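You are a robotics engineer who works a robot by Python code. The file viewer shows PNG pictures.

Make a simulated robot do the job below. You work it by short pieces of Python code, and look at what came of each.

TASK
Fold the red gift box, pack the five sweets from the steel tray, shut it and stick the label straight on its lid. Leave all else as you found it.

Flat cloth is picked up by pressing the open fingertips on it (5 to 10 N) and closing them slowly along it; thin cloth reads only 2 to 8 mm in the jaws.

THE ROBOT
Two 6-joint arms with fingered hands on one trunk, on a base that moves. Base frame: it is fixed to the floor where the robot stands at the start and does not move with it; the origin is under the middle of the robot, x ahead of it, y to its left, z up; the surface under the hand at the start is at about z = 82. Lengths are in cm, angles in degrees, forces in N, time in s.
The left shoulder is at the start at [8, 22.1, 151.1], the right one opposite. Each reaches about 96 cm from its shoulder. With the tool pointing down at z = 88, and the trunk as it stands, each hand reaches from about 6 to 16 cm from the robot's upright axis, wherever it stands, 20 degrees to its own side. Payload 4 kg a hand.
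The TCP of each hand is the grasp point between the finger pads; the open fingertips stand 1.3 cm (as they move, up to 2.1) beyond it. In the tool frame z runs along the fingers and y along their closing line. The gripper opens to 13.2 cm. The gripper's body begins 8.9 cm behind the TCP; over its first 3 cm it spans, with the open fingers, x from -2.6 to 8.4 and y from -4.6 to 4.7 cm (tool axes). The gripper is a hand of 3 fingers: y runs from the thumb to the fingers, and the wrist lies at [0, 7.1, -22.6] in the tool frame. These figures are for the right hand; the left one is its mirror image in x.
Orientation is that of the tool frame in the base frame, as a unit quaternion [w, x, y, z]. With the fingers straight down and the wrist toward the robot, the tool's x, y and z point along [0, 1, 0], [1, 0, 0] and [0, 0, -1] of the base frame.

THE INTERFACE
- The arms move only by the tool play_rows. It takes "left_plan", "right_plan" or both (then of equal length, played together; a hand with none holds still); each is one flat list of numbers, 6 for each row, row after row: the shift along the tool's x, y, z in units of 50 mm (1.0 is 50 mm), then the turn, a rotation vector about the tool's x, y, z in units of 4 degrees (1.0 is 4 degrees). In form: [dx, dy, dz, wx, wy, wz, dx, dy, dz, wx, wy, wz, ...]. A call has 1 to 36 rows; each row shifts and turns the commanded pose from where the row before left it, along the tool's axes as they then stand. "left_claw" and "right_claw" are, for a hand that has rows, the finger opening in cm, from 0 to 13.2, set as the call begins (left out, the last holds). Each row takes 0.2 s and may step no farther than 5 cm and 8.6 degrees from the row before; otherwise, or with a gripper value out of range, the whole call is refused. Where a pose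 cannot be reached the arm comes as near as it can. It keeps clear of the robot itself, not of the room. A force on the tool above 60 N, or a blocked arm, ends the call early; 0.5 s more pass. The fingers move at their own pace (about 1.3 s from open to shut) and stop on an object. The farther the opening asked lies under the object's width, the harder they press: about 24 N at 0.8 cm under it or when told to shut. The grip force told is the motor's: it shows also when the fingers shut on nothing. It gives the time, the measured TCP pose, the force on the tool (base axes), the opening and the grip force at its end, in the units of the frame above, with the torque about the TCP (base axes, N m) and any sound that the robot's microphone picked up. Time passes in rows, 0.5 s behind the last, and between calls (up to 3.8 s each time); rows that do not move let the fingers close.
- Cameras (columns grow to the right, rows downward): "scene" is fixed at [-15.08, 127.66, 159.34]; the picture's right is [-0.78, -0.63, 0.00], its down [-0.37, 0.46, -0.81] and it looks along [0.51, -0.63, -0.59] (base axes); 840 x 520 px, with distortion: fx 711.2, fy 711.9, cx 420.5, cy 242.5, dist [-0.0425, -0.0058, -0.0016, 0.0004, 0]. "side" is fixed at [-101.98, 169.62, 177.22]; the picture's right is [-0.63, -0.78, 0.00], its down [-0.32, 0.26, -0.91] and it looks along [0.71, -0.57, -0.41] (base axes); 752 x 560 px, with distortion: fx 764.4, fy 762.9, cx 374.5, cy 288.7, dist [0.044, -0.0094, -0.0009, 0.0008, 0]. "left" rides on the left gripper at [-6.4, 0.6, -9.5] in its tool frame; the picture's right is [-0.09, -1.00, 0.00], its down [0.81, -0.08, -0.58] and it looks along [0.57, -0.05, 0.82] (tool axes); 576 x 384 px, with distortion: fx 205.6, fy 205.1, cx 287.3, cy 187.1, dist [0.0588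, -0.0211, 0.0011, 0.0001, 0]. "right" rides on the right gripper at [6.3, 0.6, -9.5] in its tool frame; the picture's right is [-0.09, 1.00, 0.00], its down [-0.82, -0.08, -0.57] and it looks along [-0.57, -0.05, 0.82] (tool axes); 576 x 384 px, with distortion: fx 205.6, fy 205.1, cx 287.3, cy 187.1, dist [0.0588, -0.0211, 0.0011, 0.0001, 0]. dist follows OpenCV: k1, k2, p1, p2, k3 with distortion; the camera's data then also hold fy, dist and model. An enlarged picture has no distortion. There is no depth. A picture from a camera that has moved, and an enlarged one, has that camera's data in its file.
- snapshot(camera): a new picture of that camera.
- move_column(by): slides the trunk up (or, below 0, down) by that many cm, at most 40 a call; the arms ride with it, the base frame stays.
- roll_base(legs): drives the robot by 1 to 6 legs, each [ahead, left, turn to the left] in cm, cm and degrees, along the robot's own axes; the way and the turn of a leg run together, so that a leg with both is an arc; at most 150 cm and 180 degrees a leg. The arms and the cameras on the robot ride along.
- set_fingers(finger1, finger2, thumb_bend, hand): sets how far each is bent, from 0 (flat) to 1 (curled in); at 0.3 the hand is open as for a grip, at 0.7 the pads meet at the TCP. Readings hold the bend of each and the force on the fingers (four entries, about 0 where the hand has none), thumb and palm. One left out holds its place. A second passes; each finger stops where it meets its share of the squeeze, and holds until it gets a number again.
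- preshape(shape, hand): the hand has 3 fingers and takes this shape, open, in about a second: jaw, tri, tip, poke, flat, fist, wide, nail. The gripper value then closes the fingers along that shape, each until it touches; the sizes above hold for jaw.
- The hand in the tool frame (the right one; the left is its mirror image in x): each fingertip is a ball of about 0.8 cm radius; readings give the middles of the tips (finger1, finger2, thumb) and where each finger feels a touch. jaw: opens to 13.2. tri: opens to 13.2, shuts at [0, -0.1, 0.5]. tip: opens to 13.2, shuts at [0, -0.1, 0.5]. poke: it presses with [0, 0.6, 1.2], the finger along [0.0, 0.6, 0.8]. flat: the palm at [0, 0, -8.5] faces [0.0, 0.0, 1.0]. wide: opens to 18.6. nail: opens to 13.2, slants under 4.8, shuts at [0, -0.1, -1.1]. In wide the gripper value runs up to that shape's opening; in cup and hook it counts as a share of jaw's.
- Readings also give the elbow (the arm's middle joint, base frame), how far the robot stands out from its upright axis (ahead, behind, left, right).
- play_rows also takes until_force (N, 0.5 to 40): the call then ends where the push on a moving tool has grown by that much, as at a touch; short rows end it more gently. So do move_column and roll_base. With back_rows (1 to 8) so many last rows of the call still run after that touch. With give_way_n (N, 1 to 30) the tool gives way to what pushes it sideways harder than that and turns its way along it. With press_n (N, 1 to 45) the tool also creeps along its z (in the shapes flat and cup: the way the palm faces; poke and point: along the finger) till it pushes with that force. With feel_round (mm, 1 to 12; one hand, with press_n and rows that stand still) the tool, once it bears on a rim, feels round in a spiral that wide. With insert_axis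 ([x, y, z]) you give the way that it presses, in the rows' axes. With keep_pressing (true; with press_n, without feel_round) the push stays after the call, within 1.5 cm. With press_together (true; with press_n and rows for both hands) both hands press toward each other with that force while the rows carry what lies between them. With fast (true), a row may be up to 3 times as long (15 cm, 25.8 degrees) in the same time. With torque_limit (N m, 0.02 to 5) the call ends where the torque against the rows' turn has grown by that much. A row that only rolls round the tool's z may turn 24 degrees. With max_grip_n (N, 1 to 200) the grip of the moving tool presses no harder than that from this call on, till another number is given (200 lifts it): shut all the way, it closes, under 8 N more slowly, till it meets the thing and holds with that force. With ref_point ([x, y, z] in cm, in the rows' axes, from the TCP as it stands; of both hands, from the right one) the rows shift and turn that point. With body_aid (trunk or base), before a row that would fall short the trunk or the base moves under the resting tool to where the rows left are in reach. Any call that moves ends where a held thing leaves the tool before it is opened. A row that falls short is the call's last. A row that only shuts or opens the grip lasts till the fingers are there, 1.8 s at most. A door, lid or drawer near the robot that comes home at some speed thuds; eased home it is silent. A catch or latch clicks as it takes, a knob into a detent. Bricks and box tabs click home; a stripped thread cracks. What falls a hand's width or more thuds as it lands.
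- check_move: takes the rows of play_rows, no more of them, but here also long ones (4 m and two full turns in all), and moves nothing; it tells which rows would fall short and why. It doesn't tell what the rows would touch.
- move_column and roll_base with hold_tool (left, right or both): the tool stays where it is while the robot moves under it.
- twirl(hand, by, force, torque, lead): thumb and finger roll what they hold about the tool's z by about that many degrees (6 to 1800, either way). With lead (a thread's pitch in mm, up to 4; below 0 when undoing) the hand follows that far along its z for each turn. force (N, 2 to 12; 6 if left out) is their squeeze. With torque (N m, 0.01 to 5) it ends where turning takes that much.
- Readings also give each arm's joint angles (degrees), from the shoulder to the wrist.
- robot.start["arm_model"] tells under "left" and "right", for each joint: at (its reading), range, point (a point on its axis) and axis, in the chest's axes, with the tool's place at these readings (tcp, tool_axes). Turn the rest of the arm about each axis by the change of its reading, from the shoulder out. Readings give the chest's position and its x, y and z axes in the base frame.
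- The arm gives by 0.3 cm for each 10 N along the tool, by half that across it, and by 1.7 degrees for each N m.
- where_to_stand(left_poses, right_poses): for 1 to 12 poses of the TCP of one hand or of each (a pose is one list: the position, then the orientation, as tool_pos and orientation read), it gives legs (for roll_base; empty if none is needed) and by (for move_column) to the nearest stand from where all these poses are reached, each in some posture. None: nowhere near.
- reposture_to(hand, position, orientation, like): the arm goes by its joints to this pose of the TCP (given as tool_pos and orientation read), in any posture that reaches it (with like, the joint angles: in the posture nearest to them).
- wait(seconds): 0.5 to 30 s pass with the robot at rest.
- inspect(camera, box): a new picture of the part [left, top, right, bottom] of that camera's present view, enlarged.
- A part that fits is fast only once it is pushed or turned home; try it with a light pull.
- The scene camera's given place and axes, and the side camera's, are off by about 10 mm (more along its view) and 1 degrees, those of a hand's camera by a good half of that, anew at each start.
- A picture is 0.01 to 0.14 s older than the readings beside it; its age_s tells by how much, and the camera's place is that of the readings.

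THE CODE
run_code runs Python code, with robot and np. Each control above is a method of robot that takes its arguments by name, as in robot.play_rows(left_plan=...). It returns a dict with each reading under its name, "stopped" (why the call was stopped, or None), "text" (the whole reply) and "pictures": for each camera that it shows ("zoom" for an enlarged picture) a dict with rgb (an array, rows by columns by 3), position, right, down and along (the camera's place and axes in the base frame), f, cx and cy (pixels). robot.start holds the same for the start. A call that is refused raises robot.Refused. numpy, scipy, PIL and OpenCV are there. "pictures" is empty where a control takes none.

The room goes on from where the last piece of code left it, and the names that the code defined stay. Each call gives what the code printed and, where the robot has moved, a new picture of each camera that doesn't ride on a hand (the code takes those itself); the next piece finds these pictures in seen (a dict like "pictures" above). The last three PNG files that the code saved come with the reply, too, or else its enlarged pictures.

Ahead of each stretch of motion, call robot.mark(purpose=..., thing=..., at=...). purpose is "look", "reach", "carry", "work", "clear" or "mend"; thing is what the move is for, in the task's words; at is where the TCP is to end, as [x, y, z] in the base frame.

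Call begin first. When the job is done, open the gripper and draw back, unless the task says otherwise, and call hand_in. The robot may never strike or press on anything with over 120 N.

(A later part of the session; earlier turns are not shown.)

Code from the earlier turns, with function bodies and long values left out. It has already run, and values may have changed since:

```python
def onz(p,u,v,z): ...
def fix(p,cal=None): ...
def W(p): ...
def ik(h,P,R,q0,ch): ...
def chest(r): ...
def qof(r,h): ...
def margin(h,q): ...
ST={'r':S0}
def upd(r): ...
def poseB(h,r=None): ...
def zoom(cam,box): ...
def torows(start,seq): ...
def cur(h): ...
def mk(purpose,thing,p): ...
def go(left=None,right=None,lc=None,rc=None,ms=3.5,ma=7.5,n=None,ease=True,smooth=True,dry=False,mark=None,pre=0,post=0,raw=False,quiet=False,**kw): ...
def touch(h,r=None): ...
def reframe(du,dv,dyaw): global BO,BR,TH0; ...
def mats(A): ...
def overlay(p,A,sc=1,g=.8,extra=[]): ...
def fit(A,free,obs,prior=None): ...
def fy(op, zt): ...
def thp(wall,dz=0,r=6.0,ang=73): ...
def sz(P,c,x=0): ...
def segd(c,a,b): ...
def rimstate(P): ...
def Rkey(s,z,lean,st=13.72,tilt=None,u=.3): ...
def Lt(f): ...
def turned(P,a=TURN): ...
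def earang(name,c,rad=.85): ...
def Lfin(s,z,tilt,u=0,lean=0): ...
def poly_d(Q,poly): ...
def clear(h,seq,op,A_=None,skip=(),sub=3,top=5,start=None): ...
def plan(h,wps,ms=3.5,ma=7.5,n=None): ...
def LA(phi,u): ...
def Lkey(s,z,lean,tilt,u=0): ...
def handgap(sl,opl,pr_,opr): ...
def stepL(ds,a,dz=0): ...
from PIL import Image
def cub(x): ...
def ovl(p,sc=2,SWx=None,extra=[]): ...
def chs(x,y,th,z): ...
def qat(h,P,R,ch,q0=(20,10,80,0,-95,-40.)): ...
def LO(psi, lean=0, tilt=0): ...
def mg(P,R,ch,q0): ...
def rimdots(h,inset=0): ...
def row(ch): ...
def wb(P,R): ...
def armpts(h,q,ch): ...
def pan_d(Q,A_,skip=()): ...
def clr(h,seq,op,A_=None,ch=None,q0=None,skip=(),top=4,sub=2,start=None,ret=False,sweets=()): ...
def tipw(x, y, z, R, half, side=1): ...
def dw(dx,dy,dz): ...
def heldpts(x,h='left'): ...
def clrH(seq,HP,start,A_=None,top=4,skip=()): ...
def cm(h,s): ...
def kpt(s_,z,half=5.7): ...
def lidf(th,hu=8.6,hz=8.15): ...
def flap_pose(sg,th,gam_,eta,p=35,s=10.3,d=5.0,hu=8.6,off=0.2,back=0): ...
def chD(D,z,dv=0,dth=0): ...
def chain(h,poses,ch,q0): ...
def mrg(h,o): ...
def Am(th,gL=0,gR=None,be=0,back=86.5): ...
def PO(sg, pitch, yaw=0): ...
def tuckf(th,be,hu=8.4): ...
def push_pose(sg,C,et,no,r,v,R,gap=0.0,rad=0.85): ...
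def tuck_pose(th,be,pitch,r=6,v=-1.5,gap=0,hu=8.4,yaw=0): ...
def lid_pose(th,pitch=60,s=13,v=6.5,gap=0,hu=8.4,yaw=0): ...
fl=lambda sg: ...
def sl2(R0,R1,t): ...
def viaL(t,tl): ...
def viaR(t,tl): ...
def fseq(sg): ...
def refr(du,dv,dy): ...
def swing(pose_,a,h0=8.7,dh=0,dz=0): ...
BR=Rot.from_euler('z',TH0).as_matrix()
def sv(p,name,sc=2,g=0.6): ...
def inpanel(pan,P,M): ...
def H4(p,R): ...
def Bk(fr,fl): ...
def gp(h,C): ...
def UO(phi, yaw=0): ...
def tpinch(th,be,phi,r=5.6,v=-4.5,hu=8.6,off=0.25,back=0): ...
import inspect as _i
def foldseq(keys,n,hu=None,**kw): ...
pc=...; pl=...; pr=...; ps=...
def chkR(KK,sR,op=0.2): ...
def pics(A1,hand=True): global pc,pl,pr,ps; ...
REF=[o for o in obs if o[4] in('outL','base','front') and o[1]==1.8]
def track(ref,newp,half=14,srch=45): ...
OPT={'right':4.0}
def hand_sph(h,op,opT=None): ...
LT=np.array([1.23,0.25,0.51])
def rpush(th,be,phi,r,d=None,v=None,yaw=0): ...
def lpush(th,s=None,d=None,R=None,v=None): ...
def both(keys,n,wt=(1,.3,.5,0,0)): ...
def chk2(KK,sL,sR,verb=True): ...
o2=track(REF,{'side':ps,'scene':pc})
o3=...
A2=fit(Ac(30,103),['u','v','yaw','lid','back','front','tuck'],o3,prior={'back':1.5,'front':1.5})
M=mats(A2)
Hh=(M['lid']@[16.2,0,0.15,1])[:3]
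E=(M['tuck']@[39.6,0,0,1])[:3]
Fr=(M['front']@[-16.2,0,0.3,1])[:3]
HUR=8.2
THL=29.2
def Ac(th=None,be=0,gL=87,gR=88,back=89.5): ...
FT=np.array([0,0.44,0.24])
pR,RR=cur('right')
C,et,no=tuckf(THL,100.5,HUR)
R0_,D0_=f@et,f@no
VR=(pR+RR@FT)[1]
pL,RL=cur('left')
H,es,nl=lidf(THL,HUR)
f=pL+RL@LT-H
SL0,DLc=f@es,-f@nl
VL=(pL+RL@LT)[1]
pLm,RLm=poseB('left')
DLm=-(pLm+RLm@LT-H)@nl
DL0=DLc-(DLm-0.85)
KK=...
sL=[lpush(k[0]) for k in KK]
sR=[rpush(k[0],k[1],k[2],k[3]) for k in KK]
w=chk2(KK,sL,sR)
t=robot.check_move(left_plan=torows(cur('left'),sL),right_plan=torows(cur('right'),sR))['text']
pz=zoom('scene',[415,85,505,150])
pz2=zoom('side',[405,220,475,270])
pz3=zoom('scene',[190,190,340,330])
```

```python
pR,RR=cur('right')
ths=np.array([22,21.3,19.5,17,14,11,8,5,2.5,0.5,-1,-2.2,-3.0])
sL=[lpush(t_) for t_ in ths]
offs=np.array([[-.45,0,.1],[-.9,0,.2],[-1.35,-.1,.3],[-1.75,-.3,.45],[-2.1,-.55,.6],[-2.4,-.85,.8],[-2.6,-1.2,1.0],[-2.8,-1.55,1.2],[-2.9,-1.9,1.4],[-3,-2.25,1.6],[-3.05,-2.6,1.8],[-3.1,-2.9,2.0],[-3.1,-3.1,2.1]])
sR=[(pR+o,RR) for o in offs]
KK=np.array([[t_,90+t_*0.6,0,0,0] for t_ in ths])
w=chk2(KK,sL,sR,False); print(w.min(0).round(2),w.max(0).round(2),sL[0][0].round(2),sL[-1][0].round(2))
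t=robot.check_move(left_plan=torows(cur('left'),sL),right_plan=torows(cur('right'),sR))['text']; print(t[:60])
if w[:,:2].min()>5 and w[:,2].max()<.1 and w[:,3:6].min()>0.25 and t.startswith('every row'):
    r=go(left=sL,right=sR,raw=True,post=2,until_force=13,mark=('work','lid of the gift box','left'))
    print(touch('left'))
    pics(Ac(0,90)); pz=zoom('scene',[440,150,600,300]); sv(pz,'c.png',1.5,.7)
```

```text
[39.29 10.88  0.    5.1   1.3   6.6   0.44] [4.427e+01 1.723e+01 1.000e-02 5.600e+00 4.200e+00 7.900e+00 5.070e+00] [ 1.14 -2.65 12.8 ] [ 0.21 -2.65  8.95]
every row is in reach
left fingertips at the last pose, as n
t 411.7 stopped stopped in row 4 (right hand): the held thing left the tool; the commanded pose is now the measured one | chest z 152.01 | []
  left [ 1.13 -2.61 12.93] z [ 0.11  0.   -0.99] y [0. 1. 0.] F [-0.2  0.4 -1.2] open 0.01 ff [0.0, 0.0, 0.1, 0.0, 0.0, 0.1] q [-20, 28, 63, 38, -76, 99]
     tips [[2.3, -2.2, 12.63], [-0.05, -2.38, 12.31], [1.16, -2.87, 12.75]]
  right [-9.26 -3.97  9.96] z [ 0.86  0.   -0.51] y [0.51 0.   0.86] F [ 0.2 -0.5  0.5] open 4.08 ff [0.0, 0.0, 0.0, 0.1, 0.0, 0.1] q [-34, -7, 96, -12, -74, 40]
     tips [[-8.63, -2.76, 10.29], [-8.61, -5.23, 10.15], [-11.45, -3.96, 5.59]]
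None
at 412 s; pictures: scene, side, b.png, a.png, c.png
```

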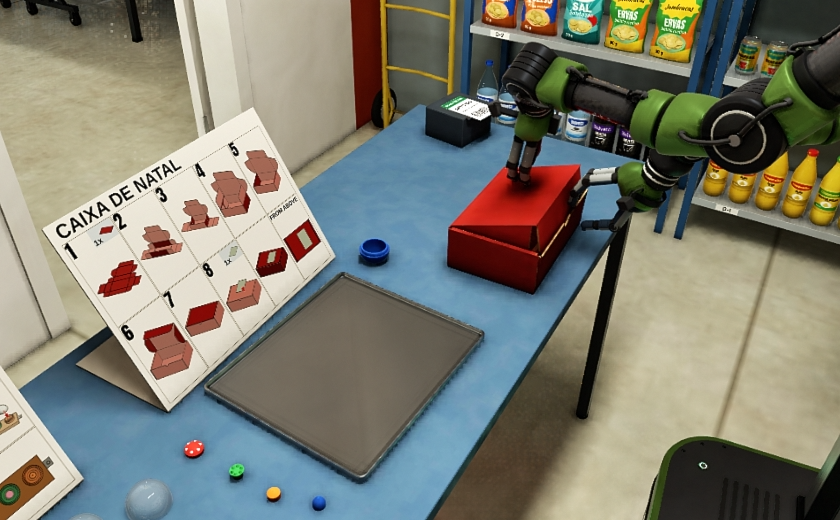

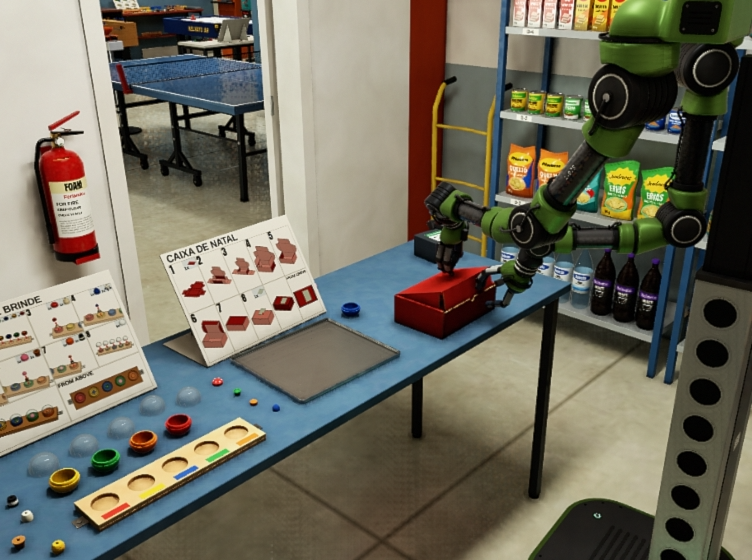

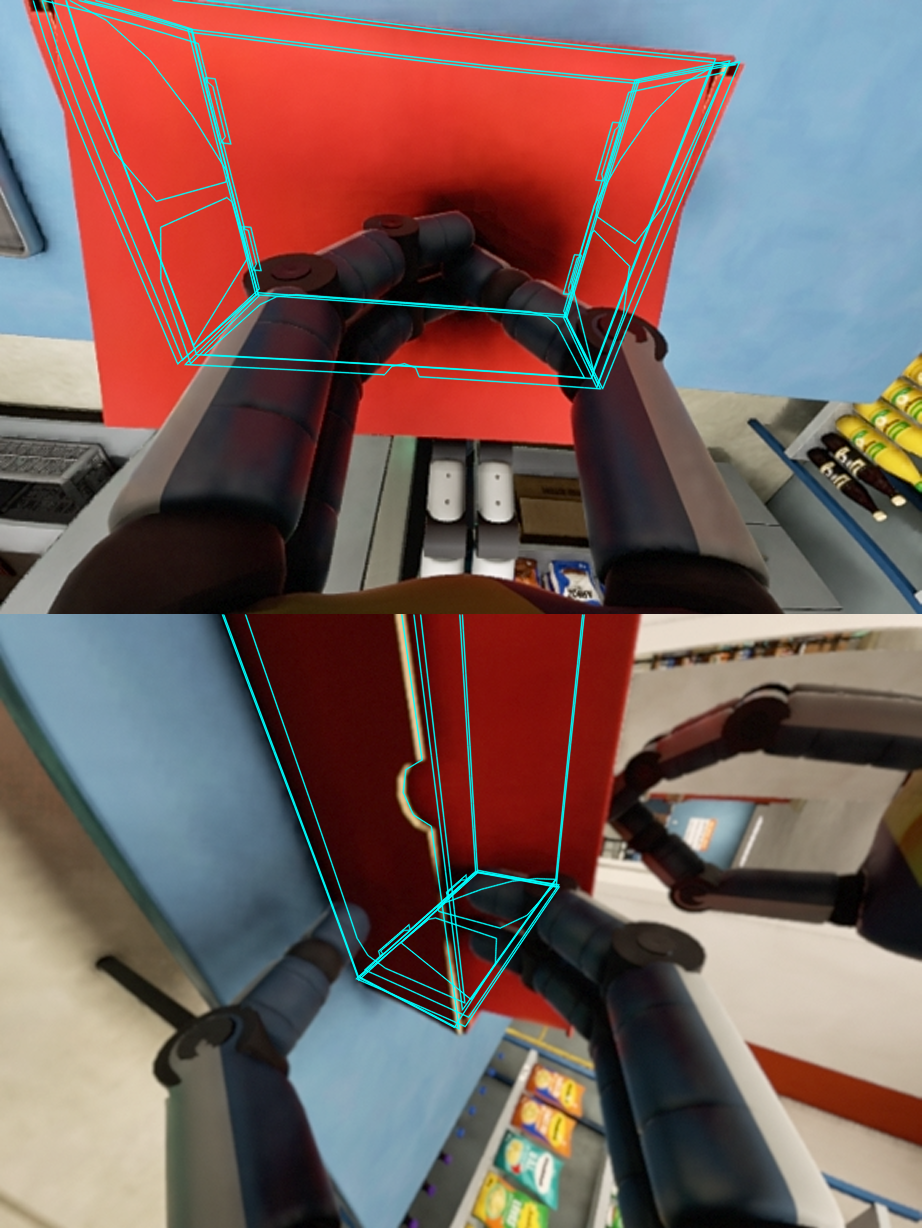

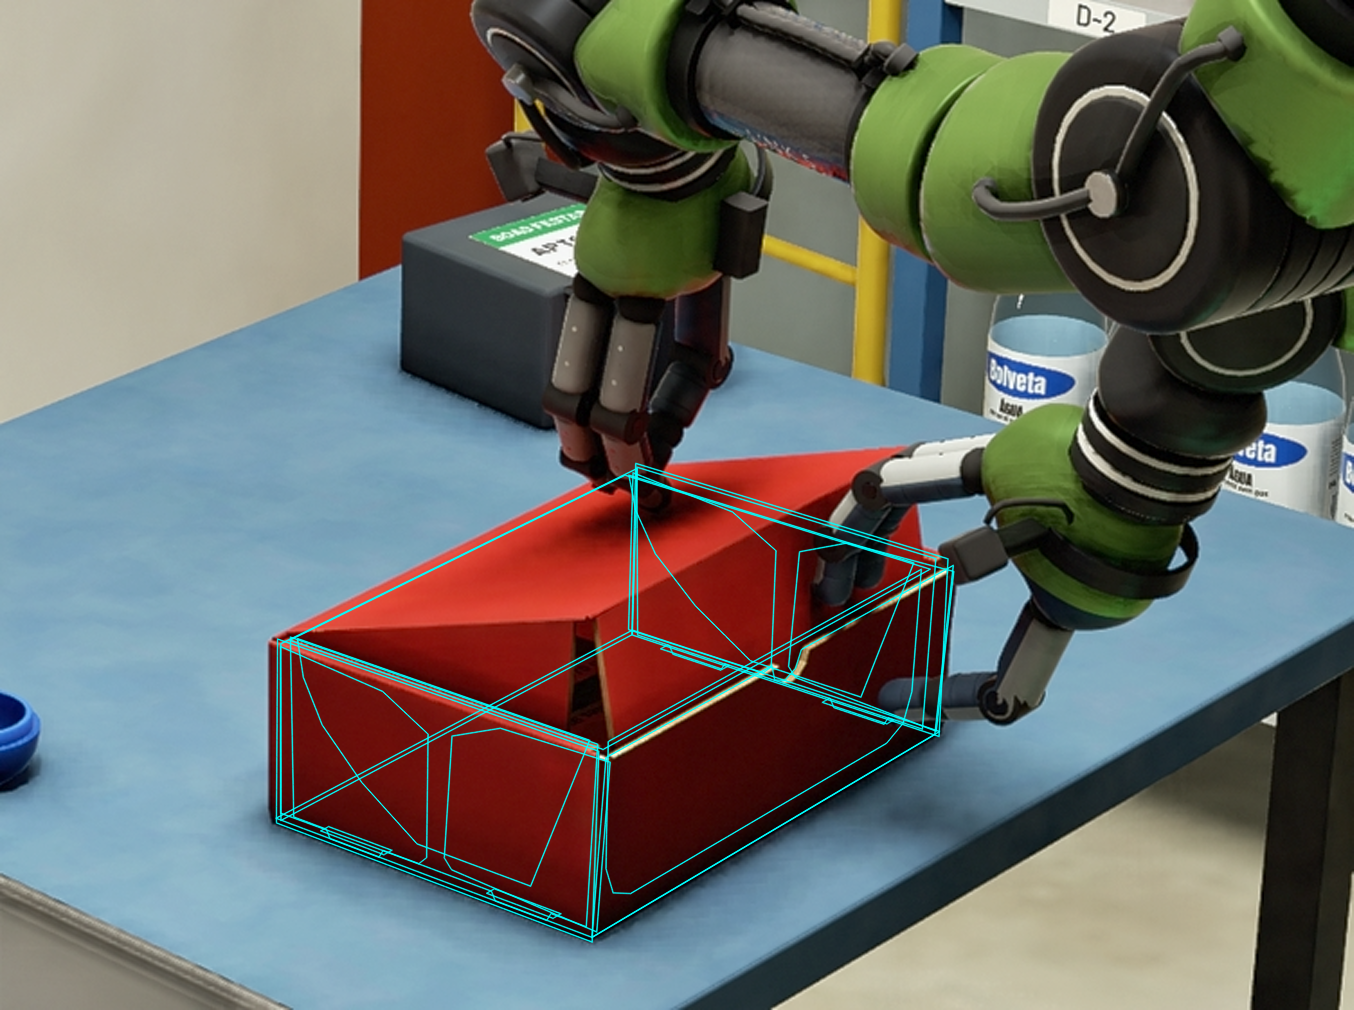

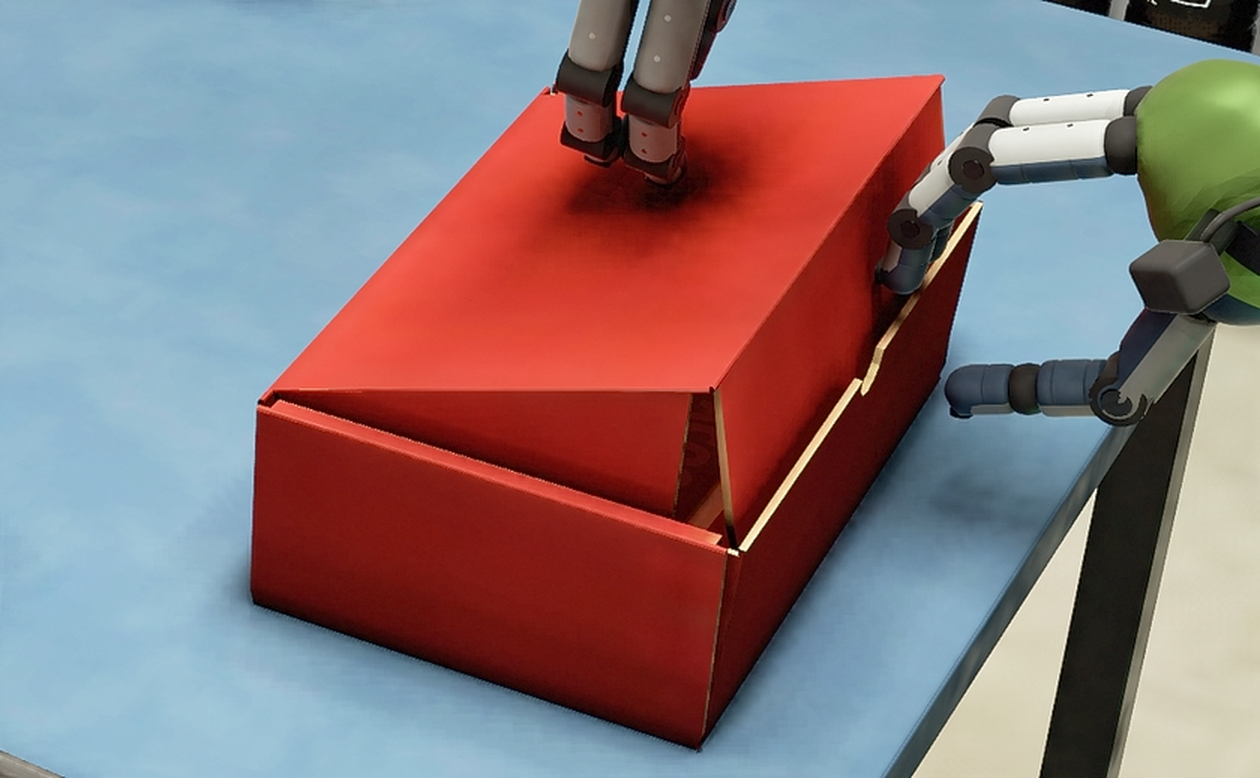

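```python
pR,RR=cur('right'); pL,RL=cur('left'); H,es,nl=lidf(19.3,HUR); f=pL+RL@LT-H; SL0,DLm=f@es,-f@nl; VL=(pL+RL@LT)[1]; print(SL0,DLm,VL)
DL0=0.8
ths=np.array([18.5,16,13,10,7,4.5,2,0,-1.5,-2.8,-4.0])
sL=[lpush(t_) for t_ in ths]
offs=np.array([[-.45,-.05,.1],[-.9,-.2,.2],[-1.3,-.4,.35],[-1.65,-.7,.5],[-1.9,-1.05,.7],[-2.1,-1.4,.9],[-2.25,-1.8,1.1],[-2.35,-2.2,1.3],[-2.4,-2.6,1.5],[-2.45,-3,1.7],[-2.45,-3.3,1.9]])
sR=[(pR+o,RR) for o in offs]
KK=np.array([[t_,90+t_*0.6,0,0,0] for t_ in ths])
w=chk2(KK,sL,sR,False); print(w.min(0).round(2),w.max(0).round(2),sL[0][0].round(2),sL[-1][0].round(2))
t=robot.check_move(left_plan=torows(cur('left'),sL),right_plan=torows(cur('right'),sR))['text']; print(t[:60])
if w[:,:2].min()>5 and w[:,2].max()<.1 and w[:,3:6].min()>0.25 and t.startswith('every row') and 0.7<DLm<1.5:
    r=go(left=sL,right=sR,raw=True,post=2,until_force=15,mark=('work','lid of the gift box','left'))
    print(touch('left'))
    pics(Ac(0,90)); pz=zoom('scene',[440,150,600,300]); sv(pz,'c.png',1.5,.7)
```

```text
9.143388166167073 1.1871273305536403 -2.3544149547946844
[39.62 10.54  0.    5.3   1.5   7.1   0.99] [44.23 16.24  0.    5.8   3.9   8.1   5.17] [ 0.95 -2.61 12.45] [ 0.19 -2.61  8.95]
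every row is in reach
left fingertips at the last pose, as n
t 415.6 stopped None | chest z 152.02 | []
  left [ 0.43 -2.67  9.67] z [ 0.1   0.   -0.99] y [0. 1. 0.] F [-2.7  4.4 11.2] open 0.01 ff [0.0, 19.0, 0.0, 0.0, 0.1, 0.1] q [-20, 28, 57, 39, -72, 95]
     tips [[1.6, -2.25, 9.37], [-0.7, -2.43, 9.17], [0.46, -2.92, 9.49]]
  right [-11.76  -7.38  11.93] z [ 0.86  0.   -0.51] y [0.51 0.   0.86] F [-0.8  0.1 -0.2] open 4.08 ff [0.0, 0.0, 0.1, 0.0, 0.0, 0.0] q [-32, -13, 104, -11, -76, 37]
     tips [[-11.14, -6.17, 12.26], [-11.11, -8.64, 12.12], [-13.94, -7.37, 7.56]]
[None, ([-0.8, -2.61, 8.62], [-0.1, -0.18, -0.55]), None]
at 416 s; pictures: scene, side, b.png, a.png, c.png
```

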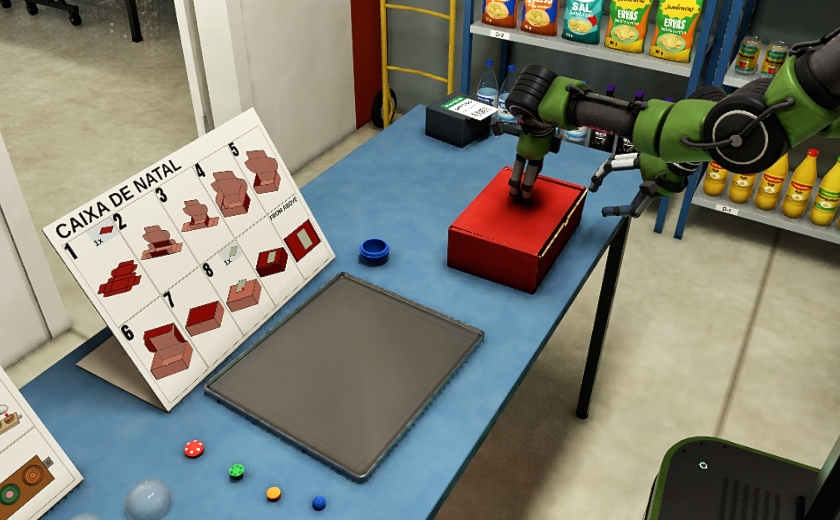

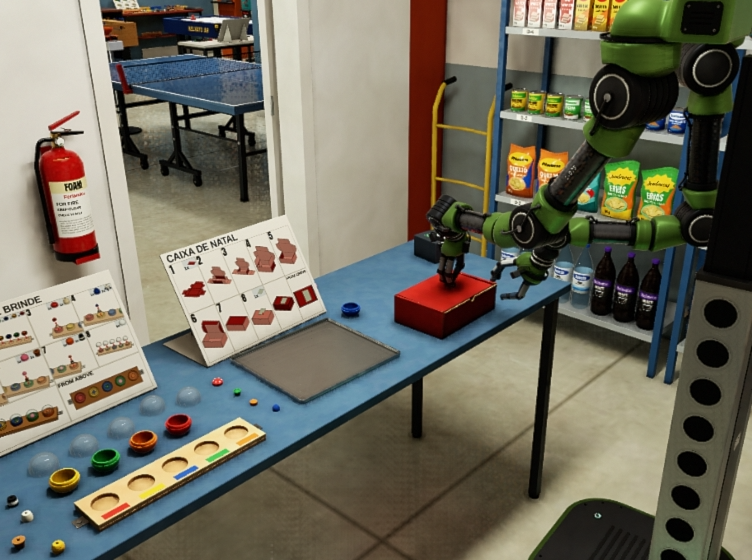

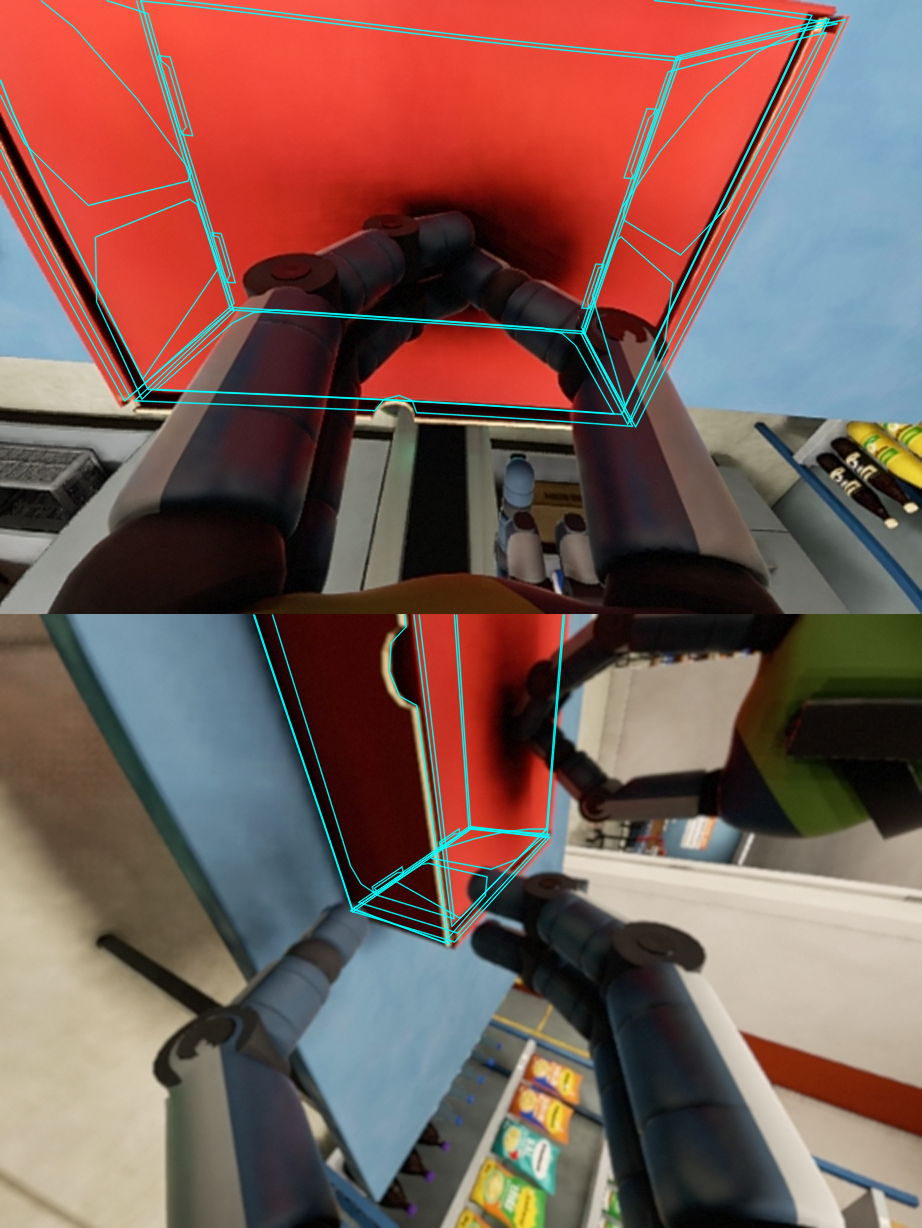

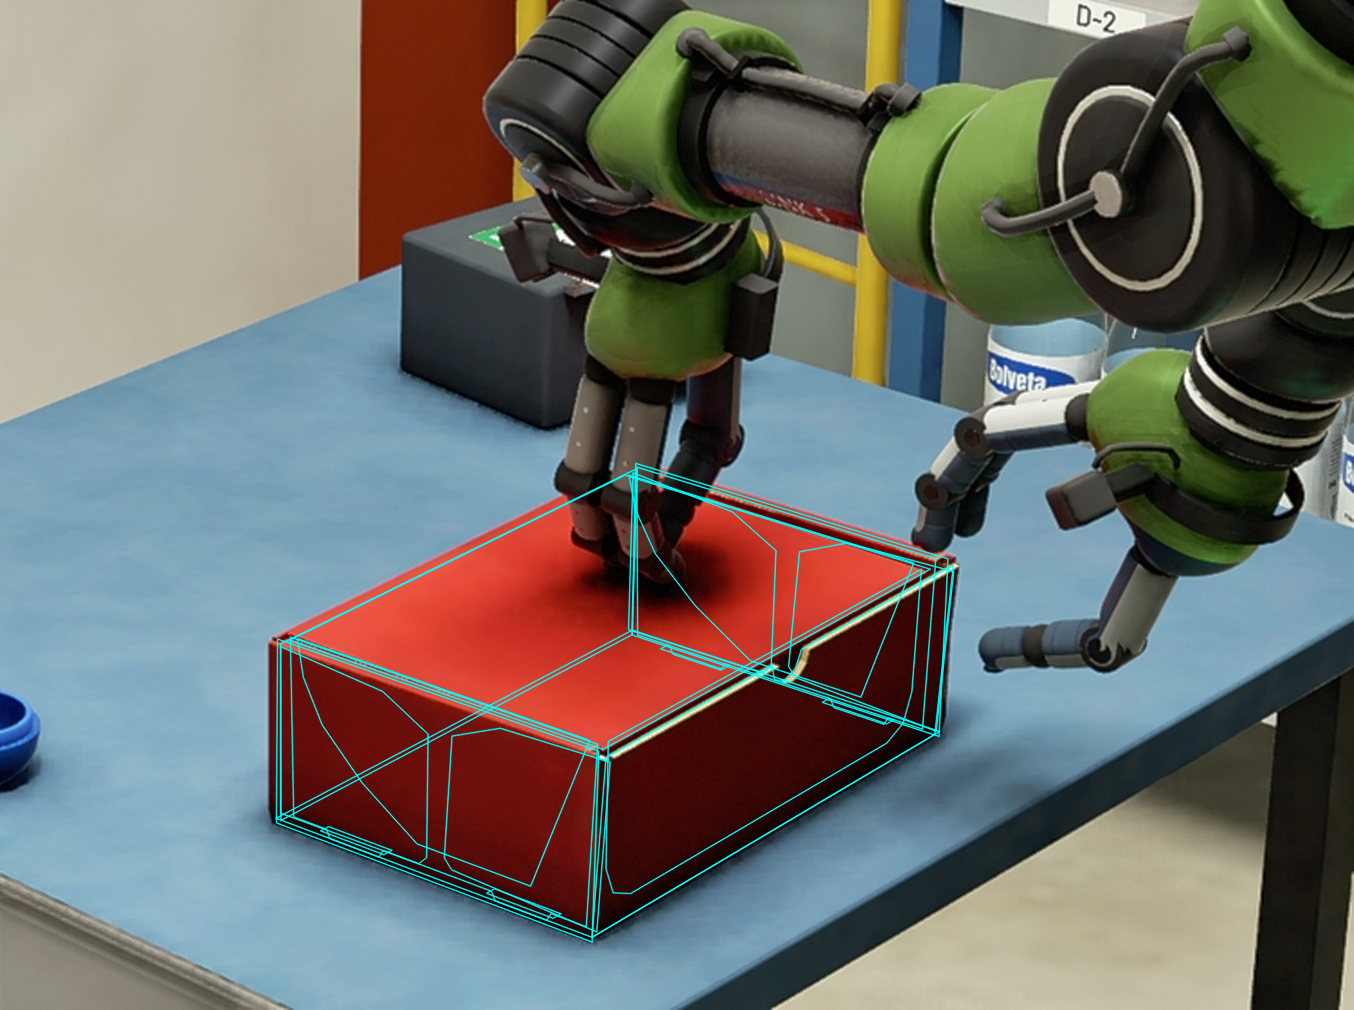

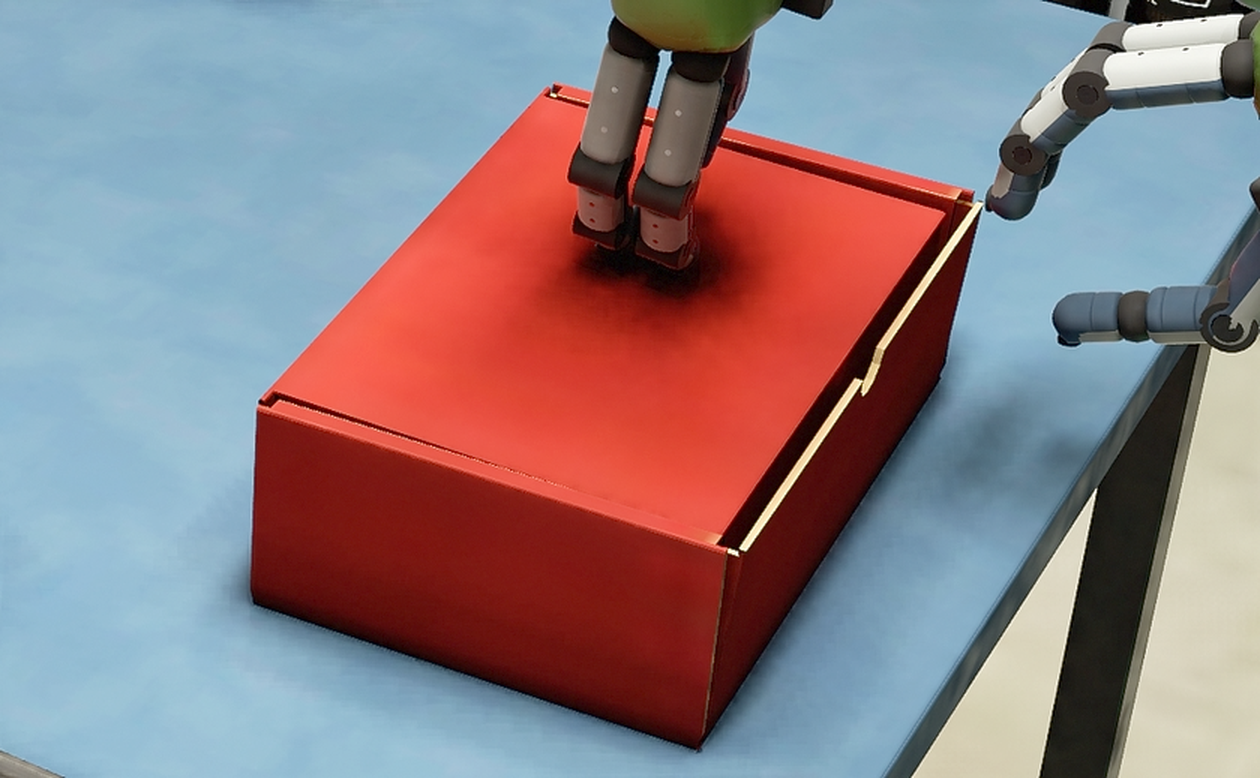

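```python
pzl=zoom('scene',[415,85,505,150]); sv(pzl,'a.png',1.4,.8)
q=fix(pzl)
for nm,(x,y),z in [('nearL',(815,395),89.47),('farL',(365,240),89.47),('farR',(580,124),89.47),('bar',(686,381),89.35),('barback',(653,371),89.35),('footFL',(608,708),81.94),('footFR',(926,517),81.94),('footBL',(201,560),81.94)]:
    print(nm,np.round(onz(q,(x+.5)/1.4-.5,(y+.5)/1.4-.5,z),2))
cp,cR=chest(ST['r']); qR=qof(ST['r'],'right'); qL=qof(ST['r'],'left')
for zc in (152,148,145,142,139):
    ch=(np.array([cp[0],cp[1],zc]),cR); out=[]
    for ph in (0,6,12):
        q_,e=ik('right',np.array([65.1,-0.4,89.5]),UO(ph),[-10,30,50,0,-60,0],ch); out.append((ph,q_.round().astype(int).tolist(),round(e,2)))
    print(zc,'pick',out)
    out=[]
    for z_,ph in ((11.7,20),(15,15),(20,10)):
        q_,e=ik('right',W([-4.9,0,z_]),BR@UO(ph),qR,ch); out.append((z_,q_.round().astype(int).tolist(),round(e,2)))
    print('    place',out)
    out=[]
    for P,pit in (([4.6,0,9.8],84),([4.6,0,9.8],70),([5,6,20],80),([-4,0,9.5],84)):
        q_,e=ik('left',W(P),BR@PO(1,pit),qL,ch); out.append((q_.round().astype(int).tolist(),round(e,2)))
    print('    left',out)
```

```text
nearL [64.34  3.45 89.47]
farL [75.75  3.31 89.47]
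farR [75.72 -4.37 89.47]
bar [66.85  4.36 89.35]
barback [67.64  4.41 89.35]
footFL [67.8   5.17 81.94]
footFR [67.55 -6.42 81.94]
footBL [78.46  5.21 81.94]
152 pick [(0, [11, 39, 11, -27, -5, 29], np.float64(3.52)), (6, [10, 44, 2, -8, -3, 10], np.float64(3.07)), (12, [11, 48, -2, -6, -8, 8], np.float64(2.14))]
    place [(11.7, [-37, 0, 85, -22, -64, 47], np.float64(0.0)), (15, [-39, -2, 90, -26, -64, 49], np.float64(0.0)), (20, [-40, -3, 97, -29, -66, 49], np.float64(0.0))]
    left [([-16, 37, 42, 41, -69, 88], np.float64(0.0)), ([-17, 25, 59, 40, -62, 84], np.float64(0.0)), ([-10, 30, 71, 39, -87, 95], np.float64(0.0)), ([-18, 19, 70, 39, -76, 97], np.float64(0.0))]
148 pick [(0, [11, 40, 12, -35, -4, 37], np.float64(0.94)), (6, [11, 41, 12, -13, -10, 15], np.float64(0.07)), (12, [11, 36, 27, -5, -25, 6], np.float64(0.0))]
    place [(11.7, [-37, -1, 93, -21, -70, 45], np.float64(0.0)), (15, [-39, -2, 97, -25, -70, 46], np.float64(0.0)), (20, [-40, -3, 104, -28, -72, 46], np.float64(0.0))]
    left [([-16, 35, 53, 39, -76, 94], np.float64(0.01)), ([-17, 24, 68, 38, -68, 89], np.float64(0.0)), ([-10, 31, 76, 39, -91, 99], np.float64(0.01)), ([-18, 19, 78, 38, -82, 101], np.float64(0.0))]
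145 pick [(0, [11, 32, 31, -10, -14, 12], np.float64(0.01)), (6, [11, 30, 39, -5, -25, 7], np.float64(0.0)), (12, [11, 31, 42, -3, -35, 5], np.float64(0.0))]
    place [(11.7, [-37, -1, 98, -20, -75, 43], np.float64(0.0)), (15, [-39, -2, 102, -24, -74, 44], np.float64(0.0)), (20, [-40, -3, 108, -27, -76, 44], np.float64(0.0))]
    left [([-16, 34, 59, 39, -80, 97], np.float64(0.0)), ([-17, 24, 73, 37, -72, 92], np.float64(0.0)), ([-10, 32, 79, 39, -95, 102], np.float64(0.0)), ([-18, 19, 82, 37, -85, 104], np.float64(0.0))]
142 pick [(0, [11, 27, 45, -6, -23, 8], np.float64(0.0)), (6, [11, 27, 50, -4, -33, 6], np.float64(0.0)), (12, [11, 28, 52, -3, -42, 4], np.float64(0.0))]
    place [(11.7, [-37, -1, 103, -20, -79, 41], np.float64(0.0)), (15, [-39, -2, 107, -23, -79, 42], np.float64(0.0)), (20, [-40, -2, 112, -27, -80, 41], np.float64(0.0))]
    left [([-16, 34, 64, 38, -84, 101], np.float64(0.0)), ([-17, 24, 77, 36, -76, 95], np.float64(0.0)), ([-10, 33, 82, 39, -98, 104], np.float64(0.0)), ([-18, 20, 86, 37, -89, 107], np.float64(0.01))]
139 pick [(0, [11, 25, 55, -5, -30, 6], np.float64(0.01)), (6, [11, 25, 58, -3, -39, 5], np.float64(0.0)), (12, [11, 26, 60, -3, -48, 4], np.float64(0.0))]
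    place [(11.7, [-37, 0, 107, -19, -84, 40], np.float64(0.0)), (15, [-39, -1, 111, -23, -83, 40], np.float64(0.0)), (20, [-40, -1, 116, -27, -85, 39], np.float64(0.0))]
    left [([-16, 34, 68, 38, -88, 103], np.float64(0.0)), ([-17, 25, 81, 35, -80, 98], np.float64(0.0)), ([-10, 35, 84, 40, -101, 107], np.float64(0.0)), ([-18, 21, 90, 37, -93, 110], np.float64(0.0))]
at 416 s; pictures: a.png
```

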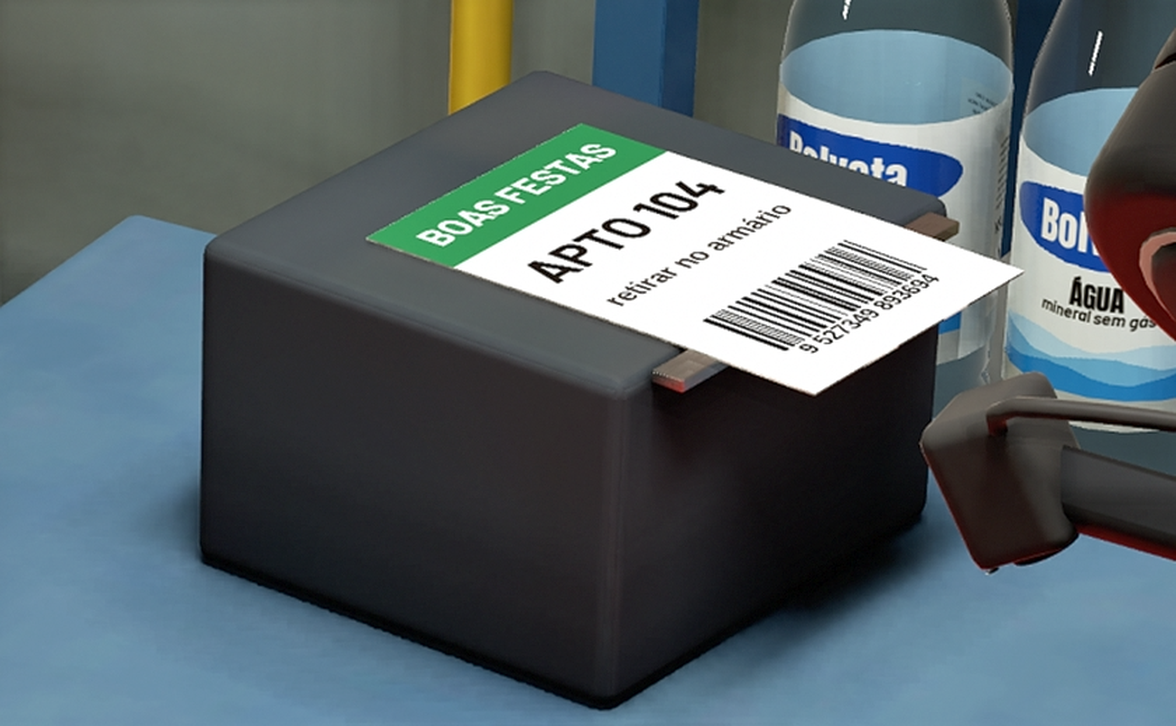

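```python
OPT.clear()
ACL=Ac(0,90)
wr=[(np.array([-10.5,-15,15.]),UO(25,-3)),wb((40,2,100.5),UO(14)),wb((52,-0.4,100.5),UO(8))]
sR=plan('right',wr,ms=3.6); n=len(sR)
pL,RL=cur('left')
sL=plan('left',[(pL+np.array([0.2,0.1,2.0]),RL),(np.array([4.6,0,17.5]),PO(1,82))],n=n)
m,e,b,qs=clr('right',sR,6,A_=ACL,start=cur('right'),ret=True); print(n,m,e,b,qs[-1].round())
m2,e2,b2,qs2=clr('left',sL,0,A_=ACL,skip=('lid',),ret=True); print(m2,e2,b2,min(handgap([a],0,b_,4)[0] for a,b_ in zip(sL,sR)))
t=robot.check_move(left_plan=torows(cur('left'),sL),right_plan=torows(cur('right'),sR))['text']; print(t[:60])
if min(m,m2)>4 and max(e,e2)<.1 and b[0][1][0]>1.2 and t.startswith('every row'):
    r=go(left=sL,right=sR,rc=3.2,raw=True,max_grip_n=12,mark=('reach','label','right'))
    pics(ACL); pz=zoom('scene',[440,150,600,300]); sv(pz,'c.png',1.5,.7)
```

```text
12 3.8033457414864245 0.006069617385819635 [('front', (3.6, 'ttip', 1.5)), ('feR', (3.8, 'ttip', 1.5)), ('outR', (3.9, 'ttip', 1.5)), ('inR', (4.2, 'ttip', 1.5))] [ 10.   3.  86.  -4. -48.   6.]
34.78070271378776 0.006469718511169349 [('dustR', (5.6, 'tmid', 0.0)), ('inR', (5.6, 'tmid', 0.0)), ('back', (5.8, 'ftip', 0.0)), ('tuck', (5.8, 'ftip', 0.0))] (7.0, 'body', 'fmid')
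every row is in reach
left fingertips at the last pose, as n
at 416 s; pictures: scene, side
```

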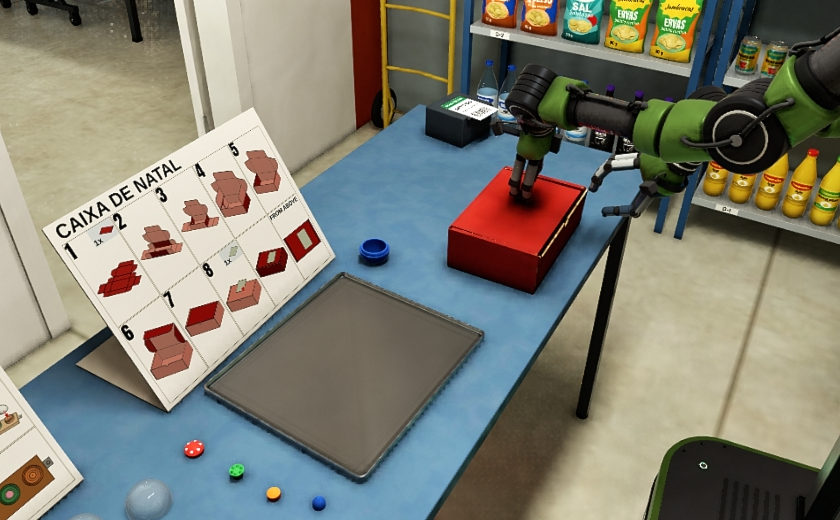

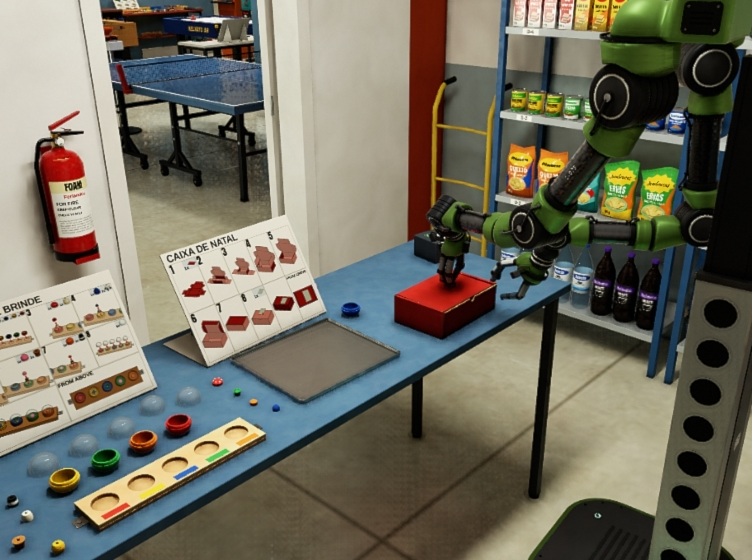

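```python
wr=[(np.array([-8.5,-14.5,16.]),UO(25,-3)),wb((41,3.5,100.5),UO(14)),wb((53,-0.4,100.0),UO(8))]
sR=plan('right',wr,ms=3.6); n=len(sR)
sL=plan('left',[(pL+np.array([0.2,0.1,2.0]),RL),(np.array([4.6,0,17.5]),PO(1,82))],n=n)
m,e,b,qs=clr('right',sR,6,A_=ACL,start=cur('right'),ret=True); print(n,m,e,b,qs[-1].round())
m2,e2,b2,qs2=clr('left',sL,0,A_=ACL,skip=('lid',),ret=True); print(m2,e2,b2,min(handgap([a],0,b_,4)[0] for a,b_ in zip(sL,sR)))
t=robot.check_move(left_plan=torows(cur('left'),sL),right_plan=torows(cur('right'),sR))['text']; print(t[:60])
if min(m,m2)>3 and max(e,e2)<.1 and b[0][1][0]>1.2 and t.startswith('every row'):
    r=go(left=sL,right=sR,rc=3.2,raw=True,max_grip_n=12,mark=('reach','label','right'))
    pics(ACL); pz=zoom('scene',[440,150,600,300]); sv(pz,'c.png',1.5,.7)
```

```text
12 7.569499150601777 0.009445782694724462 [('front', (3.1, 'ttip', 1.5)), ('outR', (3.2, 'ttip', 2.0)), ('feR', (3.4, 'ttip', 2.0)), ('inR', (3.5, 'ttip', 2.0))] [ 10.   5.  83.  -4. -46.   5.]
34.78070271378776 0.006469718511169349 [('dustR', (5.6, 'tmid', 0.0)), ('inR', (5.6, 'tmid', 0.0)), ('back', (5.8, 'ftip', 0.0)), ('tuck', (5.8, 'ftip', 0.0))] (6.4, 'body', 'fmid')
every row is in reach
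left fingertips at the last pose, as n
t 419.0 stopped None | chest z 151.95 | []
  left [ 4.68 -0.24 17.54] z [ 0.14  0.   -0.99] y [-0.  1.  0.] F [-1.   0.7 -0.7] open 0.01 ff [0.1, 0.1, 0.0, 0.0, 0.0, 0.1] q [-17, 31, 65, 37, -80, 99]
     tips [[5.86, 0.19, 17.29], [3.51, -0.06, 16.88], [4.72, -0.5, 17.36]]
  right [ 10.41 -32.69  17.93] z [ 0.98 -0.17 -0.14] y [ 0.14 -0.02  0.99] F [-0.8  0.3  0.3] open 3.22 ff [0.0, 0.1, 0.0, 0.0, 0.1, 0.0] q [10, 4, 84, -3, -47, 5]
     tips [[11.38, -31.63, 20.19], [11.02, -33.98, 20.2], [10.47, -32.78, 15.4]]
at 419 s; pictures: scene, side, b.png, a.png, c.png
```

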